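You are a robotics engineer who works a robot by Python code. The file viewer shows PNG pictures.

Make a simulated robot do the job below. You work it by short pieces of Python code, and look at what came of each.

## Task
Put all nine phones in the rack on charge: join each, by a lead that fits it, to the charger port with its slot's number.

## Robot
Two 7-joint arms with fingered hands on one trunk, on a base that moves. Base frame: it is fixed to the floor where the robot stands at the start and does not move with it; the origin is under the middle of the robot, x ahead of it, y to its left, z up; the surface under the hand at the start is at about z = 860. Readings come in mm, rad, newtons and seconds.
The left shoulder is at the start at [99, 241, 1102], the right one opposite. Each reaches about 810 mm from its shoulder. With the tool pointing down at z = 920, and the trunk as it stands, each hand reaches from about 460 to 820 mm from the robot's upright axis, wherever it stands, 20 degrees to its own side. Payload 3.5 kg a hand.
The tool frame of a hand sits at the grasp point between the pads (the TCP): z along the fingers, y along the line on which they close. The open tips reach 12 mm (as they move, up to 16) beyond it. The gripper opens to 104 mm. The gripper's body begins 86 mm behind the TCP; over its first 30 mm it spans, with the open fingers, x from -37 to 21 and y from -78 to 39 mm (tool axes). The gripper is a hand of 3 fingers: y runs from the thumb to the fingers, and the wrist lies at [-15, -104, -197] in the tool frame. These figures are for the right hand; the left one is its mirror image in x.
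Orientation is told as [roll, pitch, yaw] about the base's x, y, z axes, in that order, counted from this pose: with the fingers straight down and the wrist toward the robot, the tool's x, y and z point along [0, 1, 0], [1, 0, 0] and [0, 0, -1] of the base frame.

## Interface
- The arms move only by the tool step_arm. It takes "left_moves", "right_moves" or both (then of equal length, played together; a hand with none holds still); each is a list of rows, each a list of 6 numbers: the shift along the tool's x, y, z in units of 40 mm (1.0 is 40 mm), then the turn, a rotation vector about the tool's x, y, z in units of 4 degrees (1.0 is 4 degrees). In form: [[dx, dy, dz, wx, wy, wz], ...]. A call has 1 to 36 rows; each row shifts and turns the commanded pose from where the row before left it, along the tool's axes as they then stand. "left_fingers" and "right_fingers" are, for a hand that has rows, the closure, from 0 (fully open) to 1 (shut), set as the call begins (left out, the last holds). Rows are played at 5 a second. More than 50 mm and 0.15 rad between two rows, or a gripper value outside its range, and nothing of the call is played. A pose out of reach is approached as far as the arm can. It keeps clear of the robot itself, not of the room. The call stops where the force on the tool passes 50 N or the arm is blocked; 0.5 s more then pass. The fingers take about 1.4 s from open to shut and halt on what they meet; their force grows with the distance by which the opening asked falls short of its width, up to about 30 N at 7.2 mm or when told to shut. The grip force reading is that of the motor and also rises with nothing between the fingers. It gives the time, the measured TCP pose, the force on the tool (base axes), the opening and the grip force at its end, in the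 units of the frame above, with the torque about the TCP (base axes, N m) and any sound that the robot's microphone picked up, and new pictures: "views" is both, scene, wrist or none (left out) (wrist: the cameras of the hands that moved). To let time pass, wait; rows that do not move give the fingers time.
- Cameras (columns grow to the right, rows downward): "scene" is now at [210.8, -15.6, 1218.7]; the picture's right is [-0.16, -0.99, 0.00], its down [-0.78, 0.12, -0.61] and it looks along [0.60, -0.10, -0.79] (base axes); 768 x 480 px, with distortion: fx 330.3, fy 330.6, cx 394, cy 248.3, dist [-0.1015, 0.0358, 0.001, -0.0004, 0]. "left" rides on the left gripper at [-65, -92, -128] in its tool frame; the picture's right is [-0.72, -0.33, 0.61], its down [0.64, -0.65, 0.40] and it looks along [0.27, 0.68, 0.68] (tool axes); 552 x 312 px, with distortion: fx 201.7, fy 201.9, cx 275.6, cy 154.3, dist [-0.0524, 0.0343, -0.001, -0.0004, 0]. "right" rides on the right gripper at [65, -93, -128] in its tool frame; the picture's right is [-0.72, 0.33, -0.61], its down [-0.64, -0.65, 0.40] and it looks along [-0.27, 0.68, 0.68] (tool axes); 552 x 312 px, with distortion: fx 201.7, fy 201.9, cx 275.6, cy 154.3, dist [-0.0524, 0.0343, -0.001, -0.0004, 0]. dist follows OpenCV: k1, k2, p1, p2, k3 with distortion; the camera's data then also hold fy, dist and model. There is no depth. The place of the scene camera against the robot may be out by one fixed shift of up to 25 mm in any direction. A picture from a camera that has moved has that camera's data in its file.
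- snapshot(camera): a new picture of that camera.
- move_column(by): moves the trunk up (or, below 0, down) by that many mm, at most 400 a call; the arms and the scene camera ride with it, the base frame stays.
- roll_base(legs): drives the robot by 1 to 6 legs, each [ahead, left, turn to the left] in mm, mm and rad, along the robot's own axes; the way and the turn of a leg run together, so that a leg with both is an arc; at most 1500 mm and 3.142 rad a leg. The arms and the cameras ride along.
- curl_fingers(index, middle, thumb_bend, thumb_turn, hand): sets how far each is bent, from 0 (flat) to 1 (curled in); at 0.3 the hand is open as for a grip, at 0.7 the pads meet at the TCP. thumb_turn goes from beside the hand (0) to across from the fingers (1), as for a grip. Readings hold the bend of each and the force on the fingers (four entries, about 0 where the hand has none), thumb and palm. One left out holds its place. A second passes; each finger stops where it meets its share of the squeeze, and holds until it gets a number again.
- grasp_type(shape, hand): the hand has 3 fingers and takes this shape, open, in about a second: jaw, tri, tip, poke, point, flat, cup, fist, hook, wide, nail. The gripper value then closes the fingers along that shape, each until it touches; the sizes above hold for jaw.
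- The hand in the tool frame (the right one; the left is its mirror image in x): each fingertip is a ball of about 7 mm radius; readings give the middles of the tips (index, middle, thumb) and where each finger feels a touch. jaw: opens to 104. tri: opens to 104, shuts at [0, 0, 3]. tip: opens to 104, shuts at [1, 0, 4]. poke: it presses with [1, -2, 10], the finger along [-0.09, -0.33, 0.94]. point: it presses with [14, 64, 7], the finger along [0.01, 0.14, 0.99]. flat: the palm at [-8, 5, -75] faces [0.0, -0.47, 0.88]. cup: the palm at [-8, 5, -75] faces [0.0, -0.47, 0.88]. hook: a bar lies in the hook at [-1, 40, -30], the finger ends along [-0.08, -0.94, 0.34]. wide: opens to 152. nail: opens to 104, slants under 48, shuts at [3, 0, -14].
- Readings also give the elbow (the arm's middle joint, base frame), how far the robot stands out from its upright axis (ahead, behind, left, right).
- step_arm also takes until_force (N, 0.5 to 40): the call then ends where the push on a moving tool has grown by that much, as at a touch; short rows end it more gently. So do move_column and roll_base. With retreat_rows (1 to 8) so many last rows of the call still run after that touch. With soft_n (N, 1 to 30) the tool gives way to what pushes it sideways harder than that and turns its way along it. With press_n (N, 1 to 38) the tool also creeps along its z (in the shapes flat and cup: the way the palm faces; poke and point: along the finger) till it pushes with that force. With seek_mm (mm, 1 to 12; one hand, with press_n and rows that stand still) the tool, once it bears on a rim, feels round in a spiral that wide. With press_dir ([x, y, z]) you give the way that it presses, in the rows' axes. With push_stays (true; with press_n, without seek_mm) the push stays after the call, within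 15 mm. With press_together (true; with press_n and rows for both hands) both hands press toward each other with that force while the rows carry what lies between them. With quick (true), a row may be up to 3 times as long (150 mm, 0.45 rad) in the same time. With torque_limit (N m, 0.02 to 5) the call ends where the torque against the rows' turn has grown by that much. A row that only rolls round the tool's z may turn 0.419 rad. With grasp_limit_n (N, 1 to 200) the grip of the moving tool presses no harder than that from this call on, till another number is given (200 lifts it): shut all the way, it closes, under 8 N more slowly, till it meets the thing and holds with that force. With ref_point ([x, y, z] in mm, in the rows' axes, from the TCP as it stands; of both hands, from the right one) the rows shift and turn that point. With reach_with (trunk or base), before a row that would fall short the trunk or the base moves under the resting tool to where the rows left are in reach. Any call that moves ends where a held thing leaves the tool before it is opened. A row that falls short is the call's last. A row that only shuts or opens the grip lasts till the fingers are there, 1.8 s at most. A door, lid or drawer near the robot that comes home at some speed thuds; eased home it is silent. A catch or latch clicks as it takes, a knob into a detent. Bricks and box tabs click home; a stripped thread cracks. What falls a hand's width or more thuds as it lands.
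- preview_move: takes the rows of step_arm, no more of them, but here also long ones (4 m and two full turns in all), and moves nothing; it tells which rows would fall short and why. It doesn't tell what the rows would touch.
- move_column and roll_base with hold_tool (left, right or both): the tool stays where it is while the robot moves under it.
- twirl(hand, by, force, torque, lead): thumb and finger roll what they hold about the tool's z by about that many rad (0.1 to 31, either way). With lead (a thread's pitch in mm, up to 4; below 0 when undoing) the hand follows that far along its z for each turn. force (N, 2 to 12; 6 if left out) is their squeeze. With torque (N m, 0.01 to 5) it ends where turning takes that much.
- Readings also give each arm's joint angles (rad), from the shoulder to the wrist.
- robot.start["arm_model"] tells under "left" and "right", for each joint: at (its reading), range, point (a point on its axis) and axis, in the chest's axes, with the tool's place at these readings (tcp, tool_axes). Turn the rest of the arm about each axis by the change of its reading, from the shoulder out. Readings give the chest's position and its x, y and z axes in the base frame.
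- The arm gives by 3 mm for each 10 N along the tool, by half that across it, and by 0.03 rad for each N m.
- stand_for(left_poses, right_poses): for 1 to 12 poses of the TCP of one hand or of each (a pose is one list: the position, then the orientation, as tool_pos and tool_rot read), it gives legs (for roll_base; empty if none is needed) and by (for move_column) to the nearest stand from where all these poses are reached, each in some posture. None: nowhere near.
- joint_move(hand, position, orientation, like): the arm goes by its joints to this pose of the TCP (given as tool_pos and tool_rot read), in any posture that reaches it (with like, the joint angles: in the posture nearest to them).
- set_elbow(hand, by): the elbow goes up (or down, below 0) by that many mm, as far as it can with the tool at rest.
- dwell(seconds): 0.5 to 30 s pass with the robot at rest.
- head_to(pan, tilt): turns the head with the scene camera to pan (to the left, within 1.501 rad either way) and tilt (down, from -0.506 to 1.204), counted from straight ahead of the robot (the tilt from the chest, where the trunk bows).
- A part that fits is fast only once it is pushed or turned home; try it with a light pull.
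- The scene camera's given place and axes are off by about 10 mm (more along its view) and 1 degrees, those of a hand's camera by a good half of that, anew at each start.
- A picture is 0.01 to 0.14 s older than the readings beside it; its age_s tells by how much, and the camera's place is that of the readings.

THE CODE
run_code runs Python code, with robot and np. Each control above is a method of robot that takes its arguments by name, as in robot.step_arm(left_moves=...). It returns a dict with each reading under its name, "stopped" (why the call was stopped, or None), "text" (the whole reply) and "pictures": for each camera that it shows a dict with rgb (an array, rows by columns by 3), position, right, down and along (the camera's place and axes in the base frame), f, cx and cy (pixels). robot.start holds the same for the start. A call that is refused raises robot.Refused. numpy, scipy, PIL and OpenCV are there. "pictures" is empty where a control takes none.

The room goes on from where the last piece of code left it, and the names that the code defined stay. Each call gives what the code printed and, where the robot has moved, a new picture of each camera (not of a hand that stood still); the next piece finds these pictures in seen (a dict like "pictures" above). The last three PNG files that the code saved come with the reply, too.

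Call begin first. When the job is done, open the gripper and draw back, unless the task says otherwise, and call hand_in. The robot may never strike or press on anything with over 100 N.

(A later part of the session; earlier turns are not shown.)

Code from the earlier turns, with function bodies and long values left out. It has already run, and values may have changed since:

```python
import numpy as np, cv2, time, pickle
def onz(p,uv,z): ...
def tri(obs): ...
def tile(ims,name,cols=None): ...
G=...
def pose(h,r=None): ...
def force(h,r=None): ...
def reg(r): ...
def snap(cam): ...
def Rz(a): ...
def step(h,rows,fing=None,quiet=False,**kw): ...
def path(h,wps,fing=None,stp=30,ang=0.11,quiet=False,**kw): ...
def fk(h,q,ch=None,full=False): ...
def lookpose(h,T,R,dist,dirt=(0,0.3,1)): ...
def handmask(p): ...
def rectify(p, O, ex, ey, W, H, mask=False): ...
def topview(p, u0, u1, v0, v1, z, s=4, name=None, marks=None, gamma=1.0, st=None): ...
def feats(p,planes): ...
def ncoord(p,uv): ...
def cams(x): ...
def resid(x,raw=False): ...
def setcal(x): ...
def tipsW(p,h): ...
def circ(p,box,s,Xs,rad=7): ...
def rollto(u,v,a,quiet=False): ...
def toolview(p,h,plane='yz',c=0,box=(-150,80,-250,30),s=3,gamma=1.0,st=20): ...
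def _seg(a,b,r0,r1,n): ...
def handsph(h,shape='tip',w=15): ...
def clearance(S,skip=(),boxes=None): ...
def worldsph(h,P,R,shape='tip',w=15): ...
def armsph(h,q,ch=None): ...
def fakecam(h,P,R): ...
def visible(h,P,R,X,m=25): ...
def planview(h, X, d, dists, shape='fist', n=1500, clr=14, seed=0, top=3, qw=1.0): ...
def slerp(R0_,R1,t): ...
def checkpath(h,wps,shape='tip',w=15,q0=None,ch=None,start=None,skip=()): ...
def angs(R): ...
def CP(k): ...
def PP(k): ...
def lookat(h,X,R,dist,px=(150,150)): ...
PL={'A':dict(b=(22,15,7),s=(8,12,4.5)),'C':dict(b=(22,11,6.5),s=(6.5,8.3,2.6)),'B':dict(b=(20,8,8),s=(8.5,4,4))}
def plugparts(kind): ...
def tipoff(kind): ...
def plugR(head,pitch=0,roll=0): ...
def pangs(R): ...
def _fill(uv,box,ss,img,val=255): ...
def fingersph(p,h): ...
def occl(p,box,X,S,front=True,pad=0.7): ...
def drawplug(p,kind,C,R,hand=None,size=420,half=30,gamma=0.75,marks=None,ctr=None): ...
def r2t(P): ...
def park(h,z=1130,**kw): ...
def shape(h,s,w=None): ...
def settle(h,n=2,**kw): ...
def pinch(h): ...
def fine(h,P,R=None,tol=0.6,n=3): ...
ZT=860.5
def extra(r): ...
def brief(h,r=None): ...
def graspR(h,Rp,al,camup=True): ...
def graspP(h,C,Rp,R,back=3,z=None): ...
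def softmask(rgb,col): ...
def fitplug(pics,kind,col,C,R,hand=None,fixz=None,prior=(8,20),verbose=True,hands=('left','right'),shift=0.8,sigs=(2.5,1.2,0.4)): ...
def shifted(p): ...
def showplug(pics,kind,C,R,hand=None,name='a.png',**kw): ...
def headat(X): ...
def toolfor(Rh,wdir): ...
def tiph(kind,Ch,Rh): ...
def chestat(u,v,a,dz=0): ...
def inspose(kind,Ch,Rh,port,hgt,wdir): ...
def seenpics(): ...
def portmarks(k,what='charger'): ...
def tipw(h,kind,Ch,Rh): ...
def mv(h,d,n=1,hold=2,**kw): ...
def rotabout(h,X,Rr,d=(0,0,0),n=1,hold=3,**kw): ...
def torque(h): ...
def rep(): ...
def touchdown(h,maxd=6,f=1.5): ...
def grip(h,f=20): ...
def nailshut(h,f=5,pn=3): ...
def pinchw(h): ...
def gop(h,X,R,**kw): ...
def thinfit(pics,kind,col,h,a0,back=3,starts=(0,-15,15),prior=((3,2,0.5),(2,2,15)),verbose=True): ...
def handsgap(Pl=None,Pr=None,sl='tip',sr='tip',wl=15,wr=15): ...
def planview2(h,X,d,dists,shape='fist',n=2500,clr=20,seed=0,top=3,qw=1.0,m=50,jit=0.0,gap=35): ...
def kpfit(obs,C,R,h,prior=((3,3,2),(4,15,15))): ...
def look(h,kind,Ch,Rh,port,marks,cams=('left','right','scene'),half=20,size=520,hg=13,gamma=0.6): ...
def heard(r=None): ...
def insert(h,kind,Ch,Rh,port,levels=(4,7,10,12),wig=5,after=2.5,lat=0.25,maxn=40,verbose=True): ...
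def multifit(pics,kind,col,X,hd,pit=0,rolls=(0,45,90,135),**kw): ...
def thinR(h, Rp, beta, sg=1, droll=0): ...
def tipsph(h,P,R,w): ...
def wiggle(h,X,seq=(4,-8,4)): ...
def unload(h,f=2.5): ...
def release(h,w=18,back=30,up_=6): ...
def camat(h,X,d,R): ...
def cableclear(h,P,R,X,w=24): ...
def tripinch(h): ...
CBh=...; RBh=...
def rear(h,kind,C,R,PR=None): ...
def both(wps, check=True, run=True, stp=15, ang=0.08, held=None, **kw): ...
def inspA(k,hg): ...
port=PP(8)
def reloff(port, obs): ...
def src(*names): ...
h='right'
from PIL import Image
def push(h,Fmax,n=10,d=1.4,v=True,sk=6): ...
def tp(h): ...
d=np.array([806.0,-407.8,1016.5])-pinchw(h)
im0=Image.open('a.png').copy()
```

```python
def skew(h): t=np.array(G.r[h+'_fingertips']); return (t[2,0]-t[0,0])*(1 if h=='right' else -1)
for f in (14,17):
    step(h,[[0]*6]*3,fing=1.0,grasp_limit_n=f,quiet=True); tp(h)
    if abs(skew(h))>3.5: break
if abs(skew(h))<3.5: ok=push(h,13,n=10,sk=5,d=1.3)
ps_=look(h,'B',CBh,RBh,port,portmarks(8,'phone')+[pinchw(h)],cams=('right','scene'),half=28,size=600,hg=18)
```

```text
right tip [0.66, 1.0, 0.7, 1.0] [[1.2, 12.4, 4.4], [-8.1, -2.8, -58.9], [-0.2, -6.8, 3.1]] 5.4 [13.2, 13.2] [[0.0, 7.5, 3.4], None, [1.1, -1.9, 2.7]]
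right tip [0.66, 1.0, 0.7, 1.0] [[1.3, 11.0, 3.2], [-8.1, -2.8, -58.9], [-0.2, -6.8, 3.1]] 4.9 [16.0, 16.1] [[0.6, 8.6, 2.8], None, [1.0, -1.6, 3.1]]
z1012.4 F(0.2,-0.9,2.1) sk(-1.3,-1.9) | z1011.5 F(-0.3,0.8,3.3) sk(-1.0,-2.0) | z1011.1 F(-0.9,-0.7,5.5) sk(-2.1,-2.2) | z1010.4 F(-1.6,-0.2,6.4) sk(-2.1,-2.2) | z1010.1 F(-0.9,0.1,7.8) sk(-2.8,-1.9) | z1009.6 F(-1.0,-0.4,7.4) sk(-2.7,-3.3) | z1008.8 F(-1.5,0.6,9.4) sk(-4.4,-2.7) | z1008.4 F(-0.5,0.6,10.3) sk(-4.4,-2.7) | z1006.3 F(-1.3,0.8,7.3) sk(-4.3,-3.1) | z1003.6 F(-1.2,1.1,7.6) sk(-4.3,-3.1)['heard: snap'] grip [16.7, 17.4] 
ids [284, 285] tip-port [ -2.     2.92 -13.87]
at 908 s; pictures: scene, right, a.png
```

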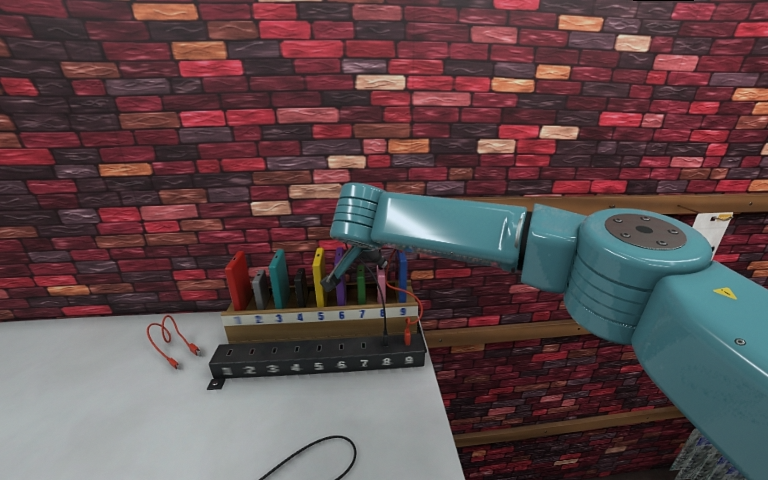

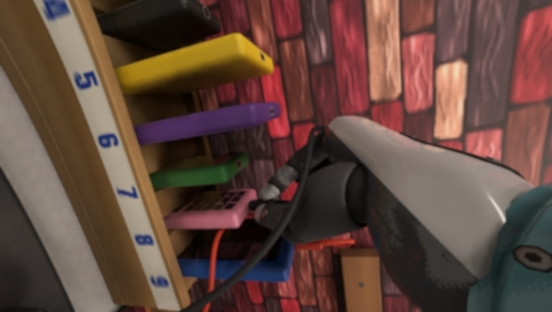

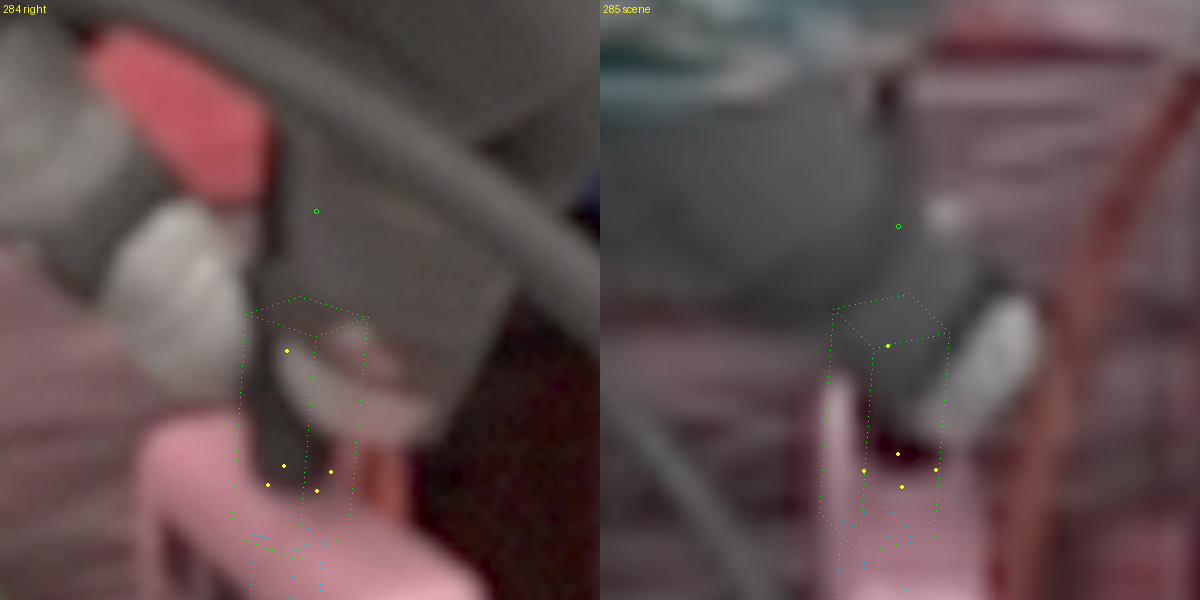

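```python
unload(h); step(h,[[0]*6]*2,fing=1-24/103.,quiet=True); tp(h); print(force(h))
a=snap('scene'); b=snap('right')
def zoom(p,box,s,g=0.7):
    im=Image.fromarray((255*(p['rgb']/255.)**g).astype(np.uint8)).crop(box); return im.resize((int(im.width*s),int(im.height*s)),Image.BICUBIC)
tile([zoom(a,(310,200,450,360),4.5),zoom(b,(200,90,370,280),3.8)],'a.png',2)
```

```text
unloaded [0.13 0.66 0.9 ]
right tip [0.6, 0.93, 0.6, 1.0] [[0.1, 19.0, 3.9], [-9.3, -4.1, -47.7], [0.2, -19.8, 2.9]] 23.9 [0.0, 0.0] None
[ 0.14  0.97 -0.3 ]
at 912 s; pictures: scene, right, a.png
```

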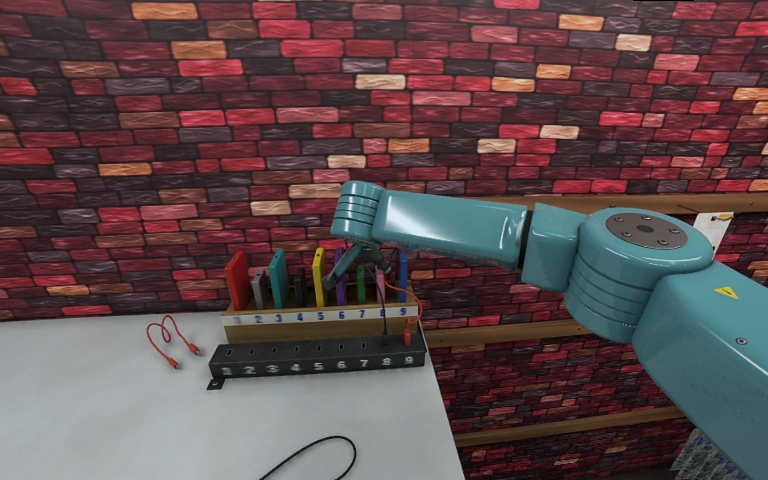

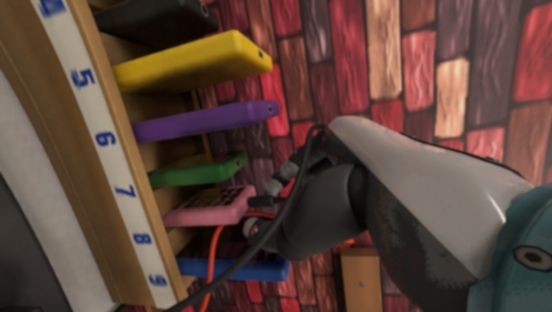

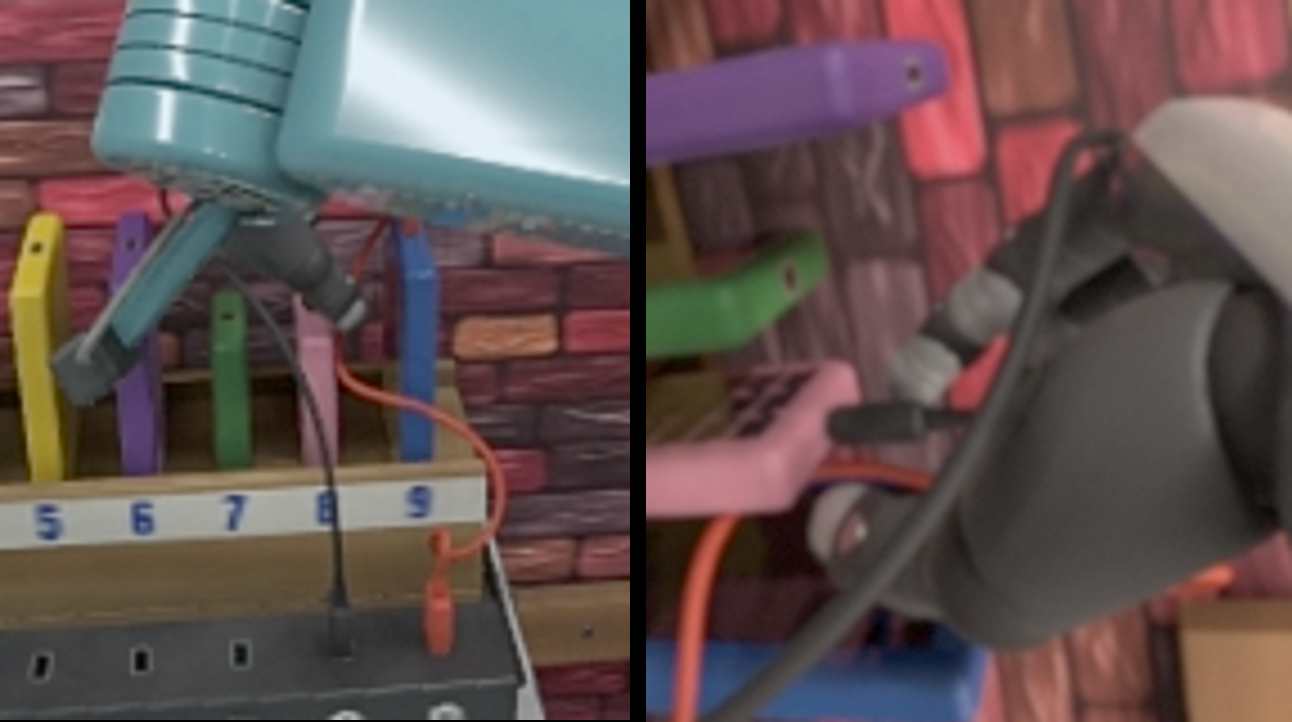

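```python
mv(h,(0,10,4),n=4,until_force=3); print(brief(h))
mv(h,(-35,4,14),n=10,until_force=3); print(brief(h))
a=snap('scene'); b=snap('right')
tile([zoom(a,(310,200,450,360),4.5),zoom(b,(200,90,370,280),3.8)],'a.png',2)
```

```text
t913 r P[ 801.9 -399.5 1008.2] F[-0.9 -0.4 -1.3] w23.3 ff(0.0, 0.0, 0.0)
t916 r P[ 766.  -394.8 1023.3] F[ 0.4 -0.4 -0.3] w23.3 ff(0.1, 0.0, 0.0)
at 916 s; pictures: scene, right, a.png
```

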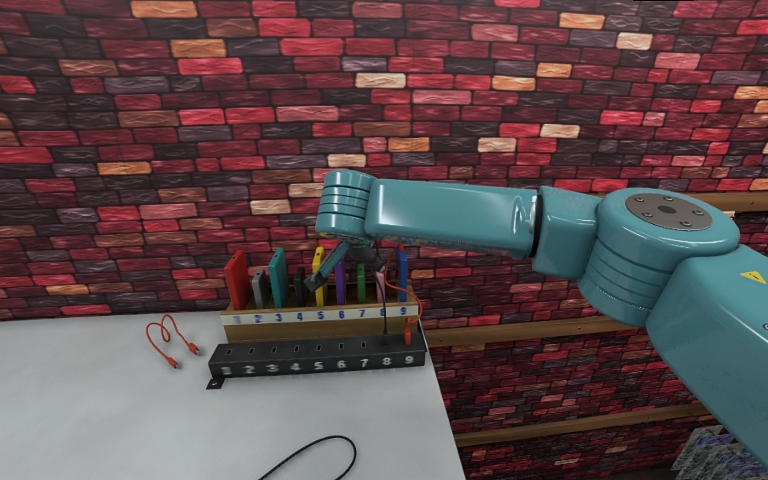

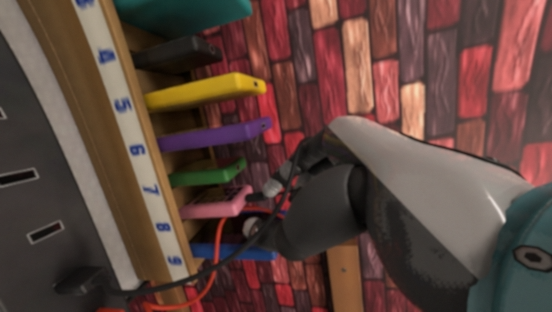

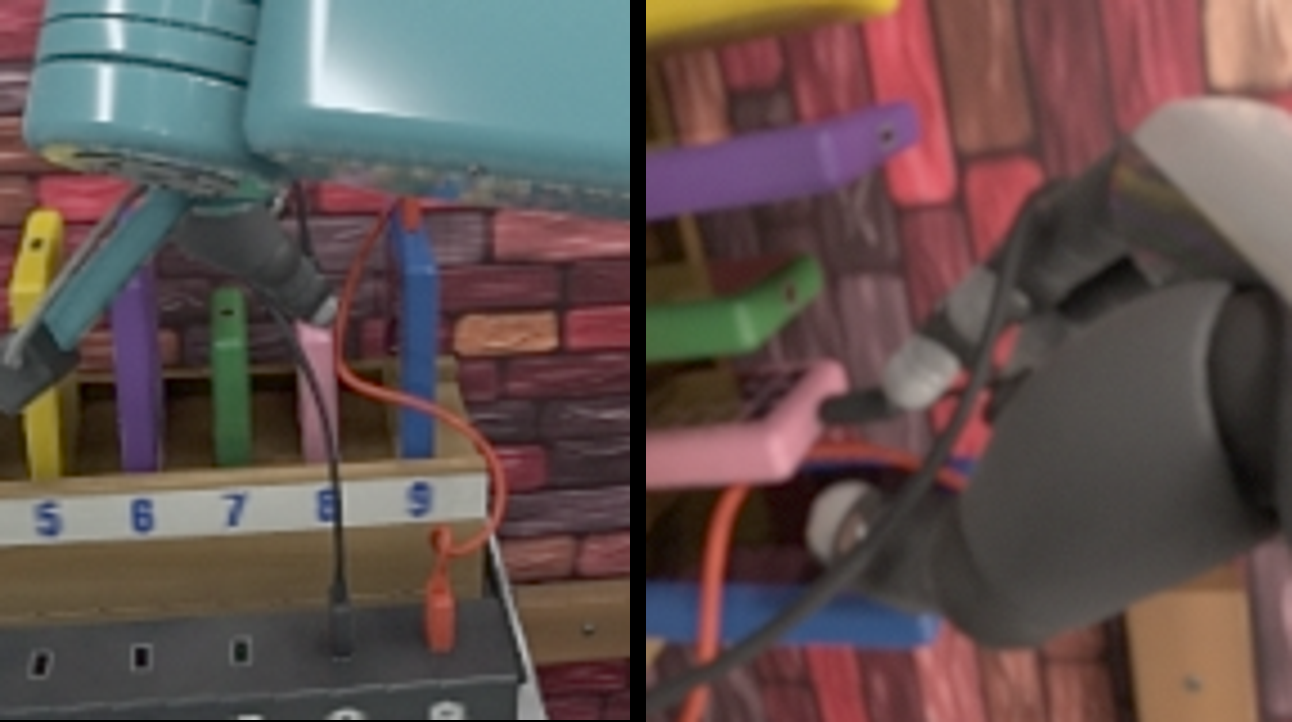

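```python
mv(h,(-30,-3,22),n=10,until_force=3); print(brief(h))
a=snap('scene'); b=snap('right')
mv(h,(-12,0,25),n=8,until_force=3); print(brief(h))
a2=snap('scene'); b2=snap('right')
tile([zoom(a,(310,200,450,360),3),zoom(b,(200,90,370,280),2.5),zoom(a2,(310,200,450,360),3),zoom(b2,(200,90,370,280),2.5)],'a.png',4)
```

```text
t918 r P[ 737.2 -399.4 1044.7] F[ 0.2 -0.1 -0.1] w23.3 ff(0.0, 0.1, 0.0)
t920 r P[ 723.4 -398.4 1070.9] F[ 0.9 -0.3  0.6] w23.3 ff(0.0, 0.0, 0.1)
at 920 s; pictures: scene, right, a.png
```

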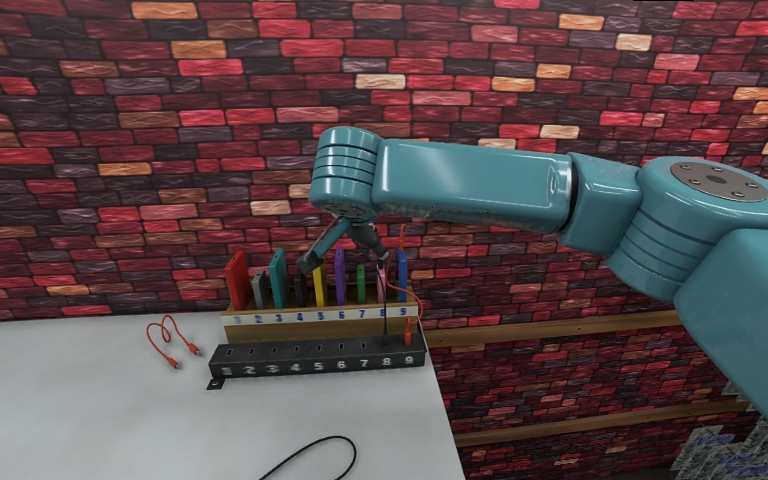

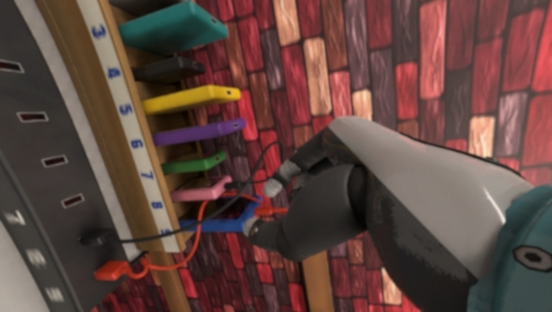

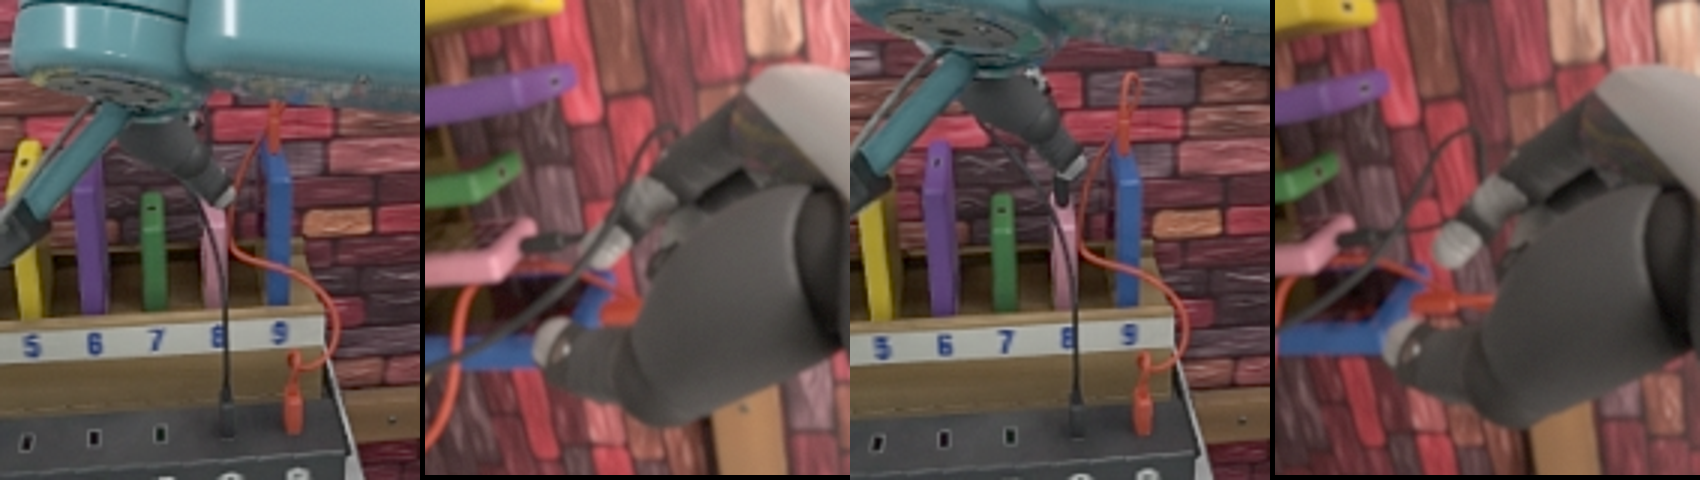

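```python
mv(h,(-50,0,40),n=6,until_force=3)
park(h)
print(brief(h)); headat((620,-290,900)); a=snap('scene')
src('topview','planview','drawplug','graspR','graspP')
zoom(a,(250,90,560,400),3).save('a.png')
```

```text
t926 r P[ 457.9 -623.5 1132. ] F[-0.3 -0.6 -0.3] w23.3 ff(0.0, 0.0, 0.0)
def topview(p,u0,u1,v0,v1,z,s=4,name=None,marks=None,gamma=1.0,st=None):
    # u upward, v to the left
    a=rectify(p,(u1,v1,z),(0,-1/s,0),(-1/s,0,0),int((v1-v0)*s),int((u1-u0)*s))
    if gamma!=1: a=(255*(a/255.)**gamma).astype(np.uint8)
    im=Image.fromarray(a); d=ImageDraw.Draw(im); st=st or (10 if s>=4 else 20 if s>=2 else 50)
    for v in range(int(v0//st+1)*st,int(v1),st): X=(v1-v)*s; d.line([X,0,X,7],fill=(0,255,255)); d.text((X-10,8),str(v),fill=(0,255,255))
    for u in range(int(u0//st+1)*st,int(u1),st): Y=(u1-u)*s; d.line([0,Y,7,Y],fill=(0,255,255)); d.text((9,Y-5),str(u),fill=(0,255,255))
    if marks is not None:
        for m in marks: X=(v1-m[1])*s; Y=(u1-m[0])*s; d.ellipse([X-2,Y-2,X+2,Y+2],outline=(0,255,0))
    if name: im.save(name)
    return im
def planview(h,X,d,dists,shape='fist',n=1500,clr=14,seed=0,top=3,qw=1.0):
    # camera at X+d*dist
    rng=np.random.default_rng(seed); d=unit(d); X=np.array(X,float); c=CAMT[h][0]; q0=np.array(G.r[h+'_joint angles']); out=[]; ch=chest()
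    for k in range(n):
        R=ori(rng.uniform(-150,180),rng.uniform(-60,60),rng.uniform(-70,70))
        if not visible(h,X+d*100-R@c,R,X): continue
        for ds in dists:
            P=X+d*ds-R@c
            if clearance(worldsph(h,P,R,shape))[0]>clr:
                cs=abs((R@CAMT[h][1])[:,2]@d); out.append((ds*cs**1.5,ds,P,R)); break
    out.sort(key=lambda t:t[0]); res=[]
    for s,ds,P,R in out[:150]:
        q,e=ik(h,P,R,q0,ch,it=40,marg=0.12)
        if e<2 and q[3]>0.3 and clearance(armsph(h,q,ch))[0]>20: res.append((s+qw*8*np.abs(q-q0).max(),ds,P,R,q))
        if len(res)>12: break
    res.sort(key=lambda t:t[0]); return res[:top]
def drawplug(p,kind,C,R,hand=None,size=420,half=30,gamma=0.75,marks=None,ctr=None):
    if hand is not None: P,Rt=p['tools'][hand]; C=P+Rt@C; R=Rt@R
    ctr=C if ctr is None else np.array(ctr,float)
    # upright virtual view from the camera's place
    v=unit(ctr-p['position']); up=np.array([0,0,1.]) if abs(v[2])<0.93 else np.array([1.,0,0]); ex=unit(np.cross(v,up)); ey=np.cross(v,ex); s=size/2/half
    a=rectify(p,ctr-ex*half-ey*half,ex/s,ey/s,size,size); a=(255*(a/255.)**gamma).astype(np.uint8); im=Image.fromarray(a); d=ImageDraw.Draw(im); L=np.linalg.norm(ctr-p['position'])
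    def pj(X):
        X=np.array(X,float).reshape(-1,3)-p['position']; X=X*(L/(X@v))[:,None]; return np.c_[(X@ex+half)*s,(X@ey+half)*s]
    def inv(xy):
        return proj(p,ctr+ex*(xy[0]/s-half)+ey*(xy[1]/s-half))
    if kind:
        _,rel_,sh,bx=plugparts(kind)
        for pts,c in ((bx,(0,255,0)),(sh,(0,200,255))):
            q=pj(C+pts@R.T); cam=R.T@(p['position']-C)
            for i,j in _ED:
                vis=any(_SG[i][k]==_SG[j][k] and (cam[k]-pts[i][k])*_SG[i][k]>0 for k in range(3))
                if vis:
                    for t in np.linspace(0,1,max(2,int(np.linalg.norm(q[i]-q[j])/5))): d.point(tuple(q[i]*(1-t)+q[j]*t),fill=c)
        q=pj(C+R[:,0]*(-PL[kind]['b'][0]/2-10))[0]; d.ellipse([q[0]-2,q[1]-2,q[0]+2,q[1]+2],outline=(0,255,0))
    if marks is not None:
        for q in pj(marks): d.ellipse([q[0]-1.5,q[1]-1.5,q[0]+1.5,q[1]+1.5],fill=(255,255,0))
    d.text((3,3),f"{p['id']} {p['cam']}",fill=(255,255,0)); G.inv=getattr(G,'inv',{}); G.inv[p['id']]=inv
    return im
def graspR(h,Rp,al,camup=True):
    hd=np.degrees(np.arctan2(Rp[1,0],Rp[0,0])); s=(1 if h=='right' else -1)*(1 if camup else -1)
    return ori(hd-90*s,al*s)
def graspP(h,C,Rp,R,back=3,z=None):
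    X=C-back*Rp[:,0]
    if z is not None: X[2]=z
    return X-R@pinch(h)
at 927 s; pictures: scene, right, a.png
```

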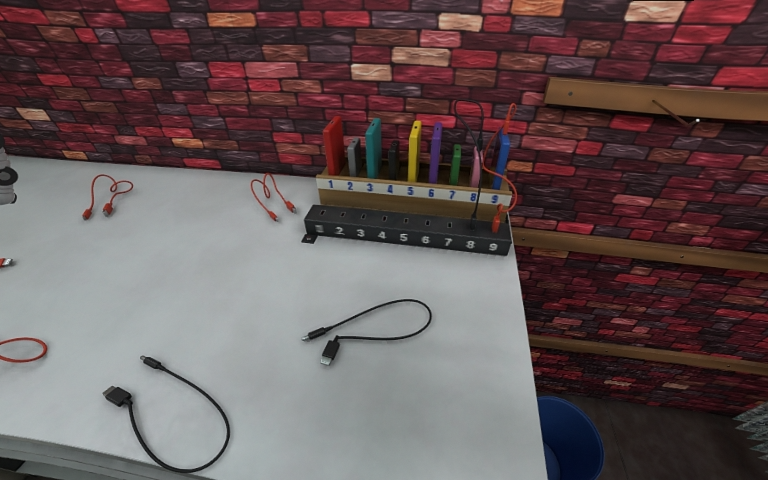

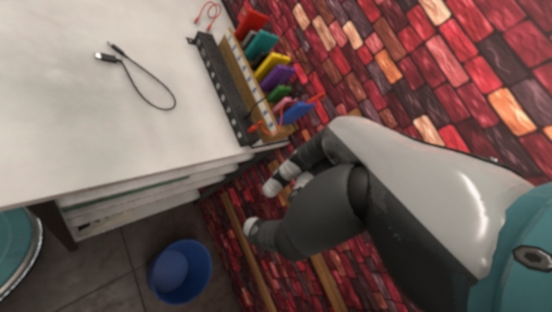

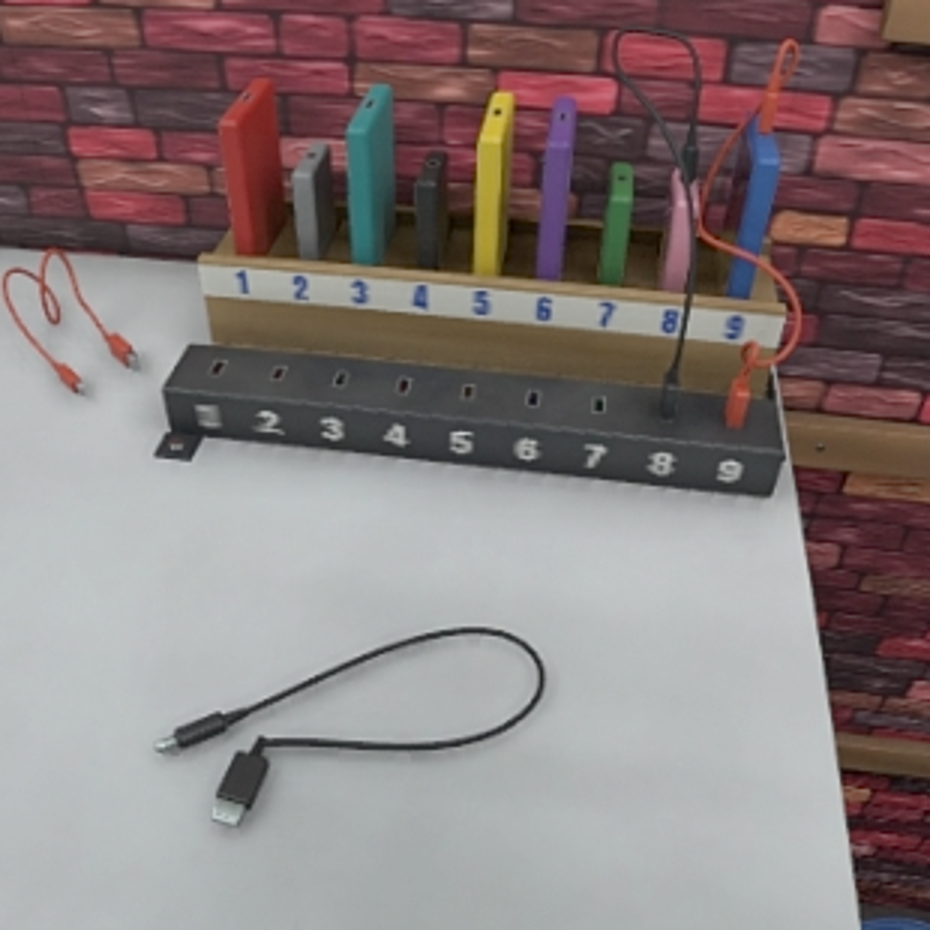

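```python
print(PL['B'],plugparts('B')[0].round(1)[:4])
X=onz(a,(317,333),ZT+4); X2=onz(a,(304,339),ZT+4); print(X,X2,np.degrees(np.arctan2(*(X2-X)[1::-1])))
headat((470,-250,860)); a=snap('scene')
Cb,Rb=multifit([a],'B','black',X,np.degrees(np.arctan2(*(X2-X)[1::-1])),rolls=(0,),fixz=ZT)
topview(a,400,560,-400,-180,ZT+4,s=4,name='b.png',marks=[Cb])
showplug([a],'B',Cb,Rb)
for al in (50,55):
    R=graspR('right',Rb,al); P=graspP('right',Cb,Rb,R,back=4,z=868)
    print(al,P,checkpath('right',[(P+[0,0,120],R),(P,R)],w=18))
```

```text
{'b': (22, 8, 8), 's': (9.5, 4.8, 4.8)} [[-11.   -3.5  -3.5]
 [-11.   -3.5   3.5]
 [-11.    3.5  -3.5]
 [-11.    3.5   3.5]]
[ 474.41 -207.37  864.5 ] [ 462.29 -193.22  864.5 ] 130.57444436108835
fit B [ 474.  -207.6  864.9] angs [125.8   1.3   4.3] cost 104.0 sh [-0.1  0.1]
50 [ 478.27 -212.79  870.07] {'hand': (9.0, 'table', 28), 'arm': (82.8, 'table', 13), 'err': np.float64(0.0), 'jump': np.float64(0.07), 'q': array([ 1.42,  0.48, -1.53,  1.85,  1.05, -0.52,  1.31])}
55 [ 478.37 -212.92  869.83] {'hand': (8.4, 'table', 28), 'arm': (68.1, 'table', 13), 'err': np.float64(0.0), 'jump': np.float64(0.07), 'q': array([ 1.39,  0.5 , -1.53,  1.83,  1.13, -0.42,  1.25])}
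at 929 s; pictures: scene, b.png, a.png
```

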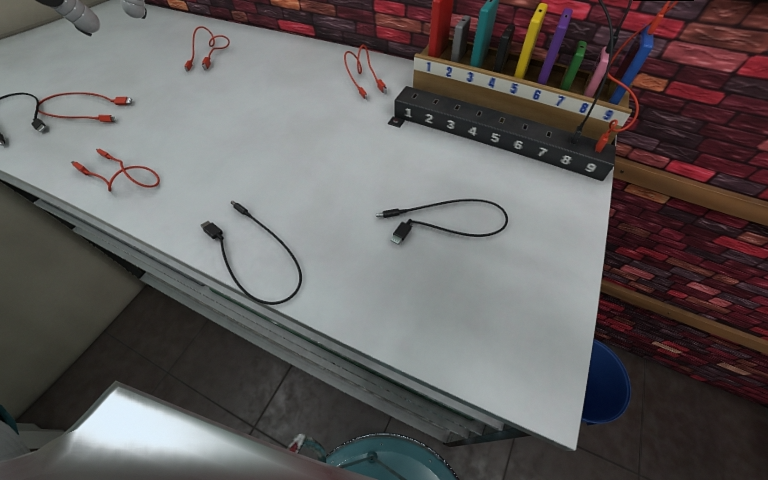

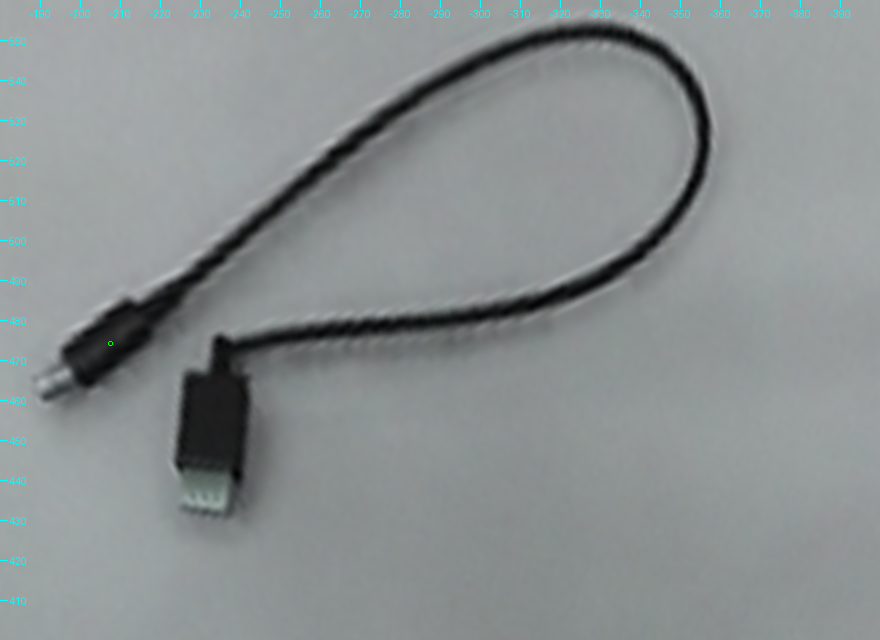

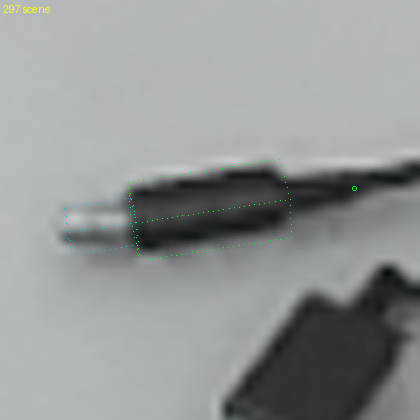

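```python
h='right'; shape(h,'tip',16)
Rg=graspR(h,Rb,54); Pg=graspP(h,Cb,Rb,Rg,back=0,z=868)
path(h,[(Pg+[0,-40,160],Rg),(Pg+[0,0,30],Rg)]); settle(h)
ps_=[snap('right'),snap('scene')]
Cb,Rb=fitplug(ps_+[a],'B','black',Cb,Rb,fixz=ZT)
showplug(ps_,'B',Cb,Rb,marks=[pinchw(h)-[0,0,30]],size=500)
```

```text
t934 r P[ 476.1 -210.7  898.8] F[ 0.4 -0.3  0.4] w14.6 ff(0.0, 0.0, 0.0) err 2.1 mm 0.4 deg
fit B [ 472.9 -207.4  865.7] angs [125.5  -0.7 -23.6] cost 202.9 sh [ 0.  -0.  -0.1  0.2  0.3 -0.1]
at 934 s; pictures: scene, right, a.png
```

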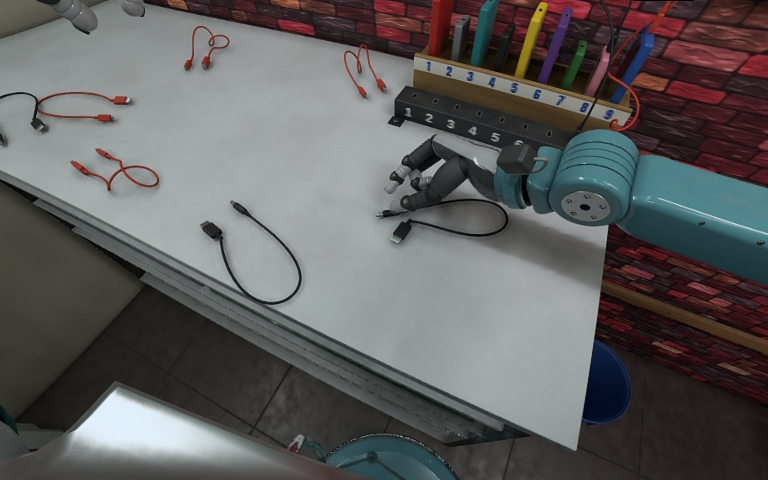

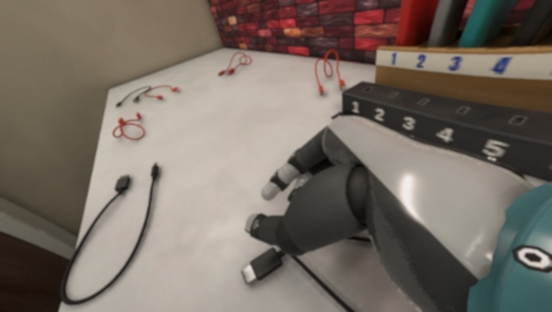

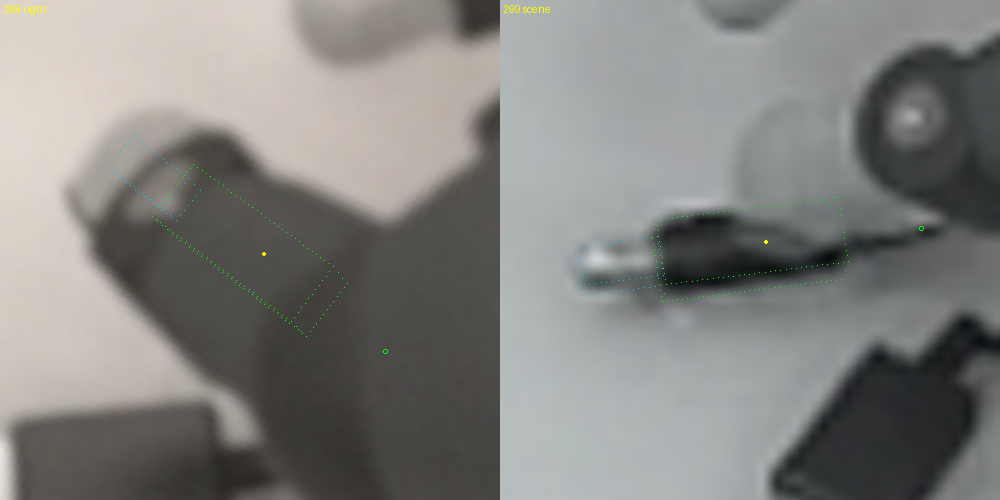

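```python
Cb=np.array([473.8,-207.5,864.2]); Rb=plugR(125.8,0,0); ax=Rb[:,0]
X=Cb+ax*4; X[2]=874
gop(h,X,Rg,stp=8,until_force=3); settle(h); print(pinchw(h))
mv(h,(0,0,868.8-pinchw(h)[2]),n=3,until_force=3); tp(h); print(pinchw(h),force(h))
ps_=[snap('right'),snap('scene')]; G.shift={}
showplug(ps_,'B',Cb,Rb,marks=[pinchw(h)],size=500)
```

```text
t936 r P[ 472.9 -206.9  876.2] F[ 0.2 -0.3  0.3] w14.6 ff(0.0, 0.1, 0.0) err 1.0 mm 0.3 deg
[ 470.81 -204.84  873.92]
right tip [0.63, 0.93, 0.63, 1.0] [[-0.1, 15.0, 4.2], [-9.0, -3.7, -47.2], [-0.4, -15.1, 2.3]] 17.0 [0.8, 0.8] [[-4.8, 16.0, 10.9], None, [-6.4, -18.1, 6.3]]
[ 473.44 -203.78  868.5 ] [-0.58 -0.89  2.1 ]
at 938 s; pictures: scene, right, a.png
```

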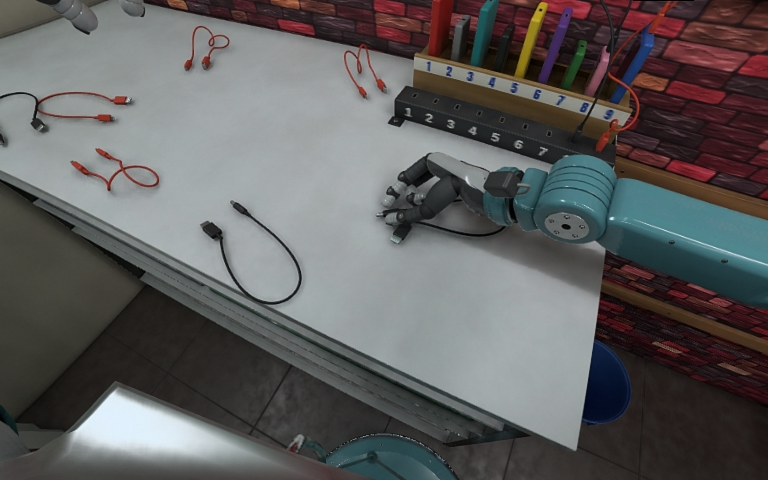

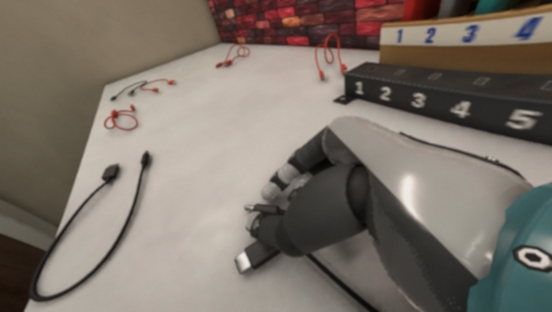

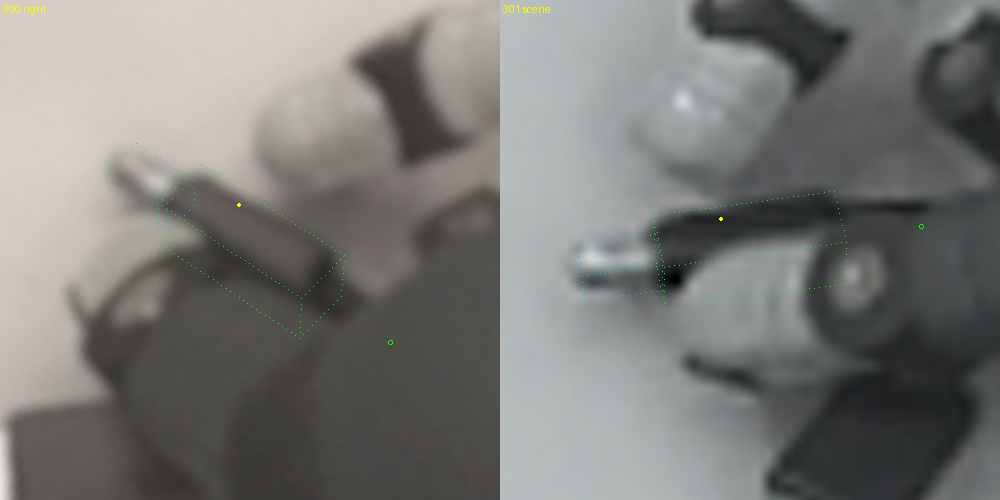

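```python
mv(h,(0,0,0.8),hold=1); mv(h,-ax*8+[-0.6,-0.4,0],n=5,until_force=4); mv(h,(0,0,-0.8),hold=2); tp(h); print(pinchw(h),force(h))
step(h,[[0]*6]*3,fing=1.0,grasp_limit_n=4,quiet=True); tp(h); print(pinchw(h),force(h))
step(h,[[0]*6]*3,fing=1.0,grasp_limit_n=8,quiet=True); tp(h)
p1=[snap('right'),snap('scene')]
mv(h,(0,0,25),n=5); tp(h); print(pinchw(h),force(h))
ps_=[snap('right'),snap('scene')]; G.shift={}
tile([drawplug(p,None,pinchw(h)-[0,0,25*(i<2)],None,size=400) for i,p in enumerate(p1+ps_)],'a.png',4)
```

```text
right tip [0.63, 0.93, 0.65, 1.0] [[-0.1, 15.0, 4.2], [-9.0, -3.7, -47.2], [-0.2, -14.5, 2.9]] 15.3 [0.0, 2.9] [None, None, [-4.6, -16.7, 12.2]]
[ 476.87 -210.93  868.1 ] [ 0.11 -0.39  3.2 ]
right tip [0.67, 0.96, 0.68, 1.0] [[0.7, 10.3, 4.1], [-9.6, -2.4, -53.1], [1.4, -9.9, 2.9]] 7.2 [2.5, 3.8] [[1.1, 5.0, 4.1], None, [-1.3, -6.7, 5.4]]
[ 475.19 -209.63  867.3 ] [-0.81  0.29  1.  ]
right tip [0.67, 0.97, 0.68, 1.0] [[0.7, 10.3, 4.1], [-8.2, -3.1, -54.4], [1.4, -9.9, 2.9]] 5.7 [3.0, 4.2] [[1.2, 5.0, 4.4], None, [-1.2, -6.0, 5.7]]
right tip [0.67, 0.98, 0.68, 1.0] [[0.7, 10.3, 4.1], [-8.2, -3.1, -54.4], [1.4, -9.9, 2.9]] 5.7 [3.1, 3.1] [[1.8, 5.2, 4.9], None, [0.7, -3.6, 3.8]]
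[ 475.24 -209.83  894.6 ] [ 0.54 -0.06 -0.7 ]
at 945 s; pictures: scene, right, a.png
```

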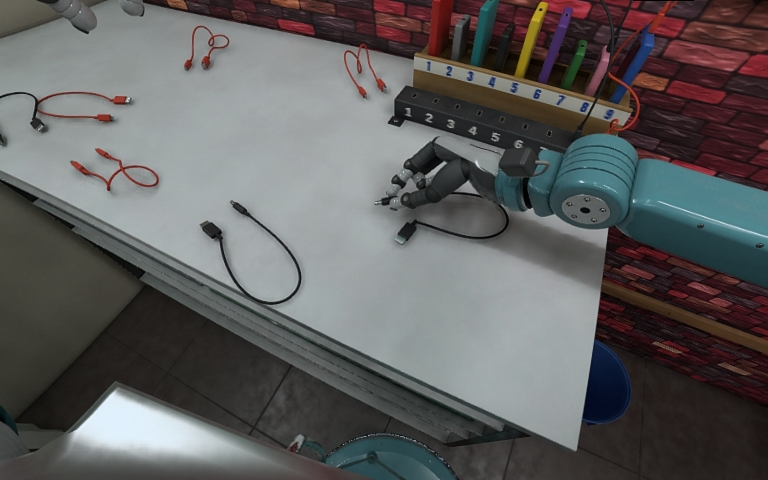

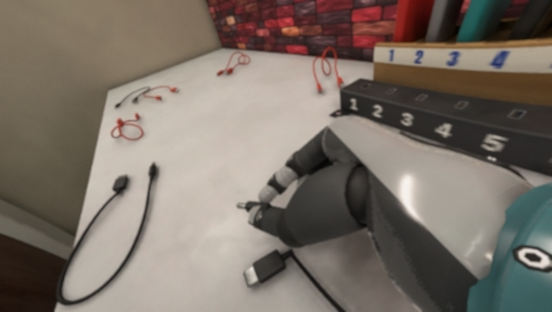

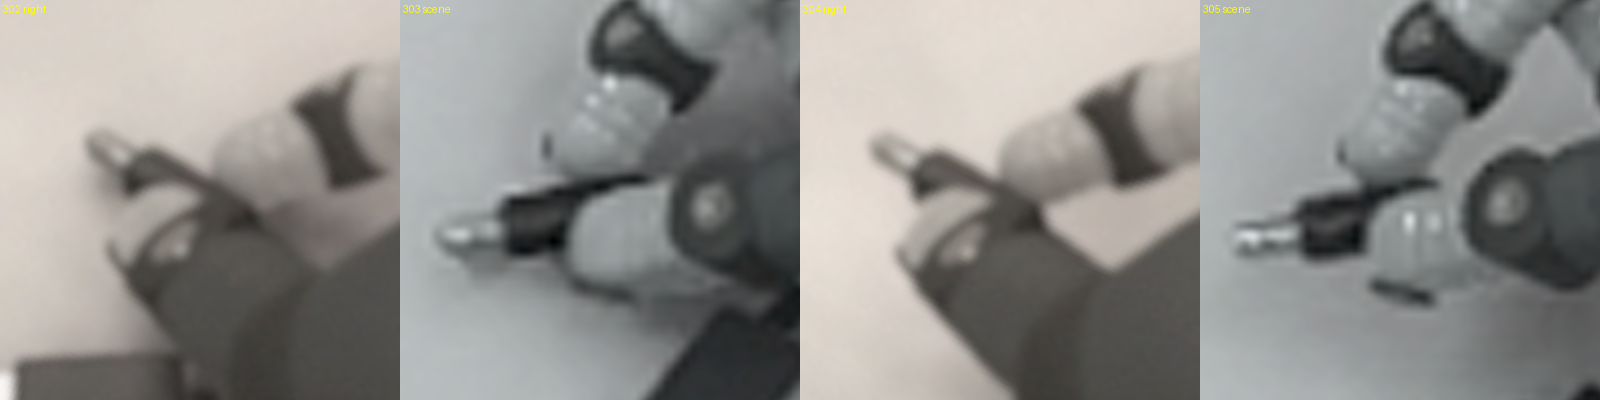

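```python
step(h,[[0]*6]*6,fing=1.0,grasp_limit_n=8,quiet=True); tp(h)
P,R=pose(h)
wps=[(P+[10,-30,120],R),(np.array([500,-290,1290.]),R)]
print(checkpath(h,wps))
path(h,wps,stp=20); tp(h)
rollto(37,-320,0)
headat((480,-300,1050)); dwell=robot.dwell(seconds=2); reg(dwell); a=snap('scene')
print(pose('left'),pose('right'))
```

```text
right tip [0.66, 0.98, 0.69, 1.0] [[1.1, 10.6, 3.7], [-8.2, -3.1, -54.4], [1.4, -9.9, 2.9]] 4.3 [3.2, 3.0] [[0.9, 6.5, 4.2], None, [0.3, -3.8, 4.1]]
{'hand': (58.2, 'table', 28), 'arm': (120.4, 'table', 12), 'err': np.float64(0.0), 'jump': np.float64(0.08), 'q': array([ 2.18,  0.5 , -1.1 ,  1.48,  2.03, -1.14,  1.07])}
t951 r P[ 501.5 -290.9 1290.6] F[-0.5 -1.1 -0.5] w4.2 ff(3.1, 0.1, 3.0) err 1.8 mm 0.0 deg
right tip [0.66, 0.98, 0.69, 1.0] [[1.1, 10.6, 3.7], [-8.2, -3.1, -54.4], [0.9, -8.7, 2.6]] 4.2 [3.1, 3.0] [[0.5, 6.4, 4.1], None, [0.8, -3.2, 3.4]]
base [  36.03 -318.64    0.  ] None
(array([ 418.1 ,  -18.35, 1126.8 ]), array([[ 0.42,  0.91,  0.  ],
       [ 0.91, -0.42, -0.01],
       [-0.  ,  0.01, -1.  ]])) (array([ 508.67, -297.27, 1290.2 ]), array([[-0.26,  0.89, -0.37],
       [ 0.52,  0.45,  0.72],
       [ 0.81, -0.  , -0.58]]))
at 957 s; pictures: scene, right, left
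```

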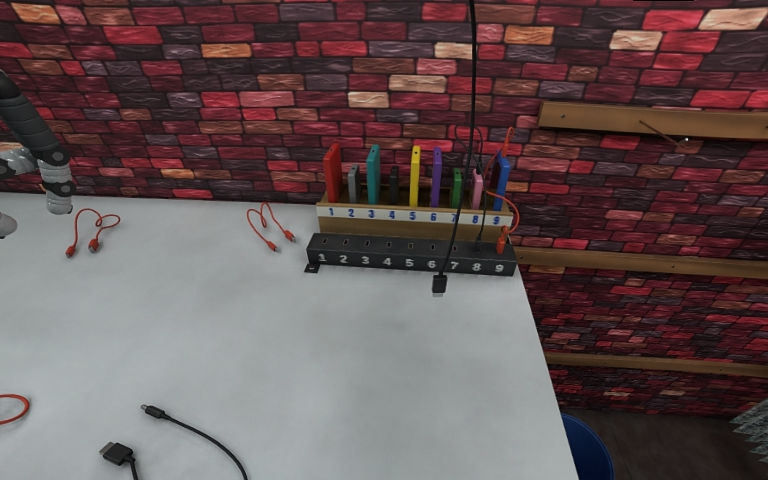

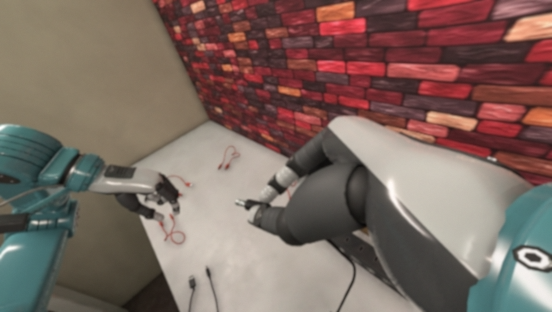

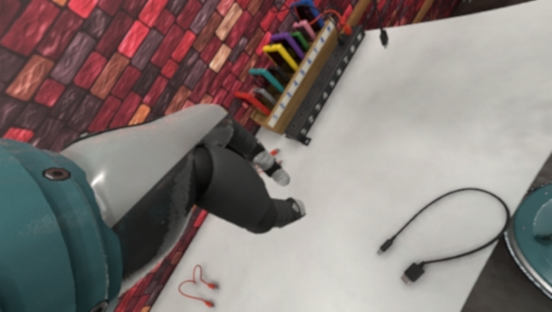

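```python
step(h,[[0]*6]*4,fing=1.0,grasp_limit_n=11,quiet=True); tp(h)
b=snap('left'); a=snap('scene')
X=tri([(a,(440,283)),(b,(383,38))]); print(X)
X=X[0] if isinstance(X,tuple) else X
best=None
for yaw in (0,45,90,135):
    Rp=Rz(yaw)@np.c_[[0,0,-1.],[0,1,0],[1,0,0]]
    C_,R_=fitplug([a,b],'A','black',X,Rp)
    if best is None or G.cost<best[0]: best=(G.cost,C_,R_,G.shift)
_,Ca,Ra_,G.shift=best; print(Ca,Ra_)
showplug([a,b],'A',Ca,Ra_)
```

```text
right tip [0.67, 0.99, 0.69, 1.0] [[1.7, 9.8, 3.9], [-8.6, -2.8, -55.3], [0.9, -10.0, 2.4]] 3.5 [5.0, 4.9] [[1.2, 4.9, 4.3], None, [-0.8, -4.1, 4.3]]
(array([ 530.49, -337.12,  974.22]), [array([-0.2,  0.8]), array([-0.4, -0.3])])
fit A [ 524.2 -335.3  994.2] angs [163.4  65.7 165.6] cost 633.5 sh [ 0.4  1.6 -1.3  0. ]
fit A [ 525.  -334.9  991.7] angs [157.6  70.6 129.8] cost 629.9 sh [ 1.1  1.1 -1.   0. ]
fit A [ 521.8 -335.4  999.8] angs [175.2  29.5  45.5] cost 519.7 sh [-0.4  2.6 -3.  -1.4]
fit A [ 521.5 -335.2 1000.1] angs [170.3  23.2   1.6] cost 596.8 sh [ 0.4  2.4 -2.9 -1.7]
[ 521.79 -335.44  999.77] [[-0.87 -0.41 -0.28]
 [ 0.07 -0.67  0.74]
 [-0.49  0.62  0.61]]
at 958 s; pictures: scene, a.png
```

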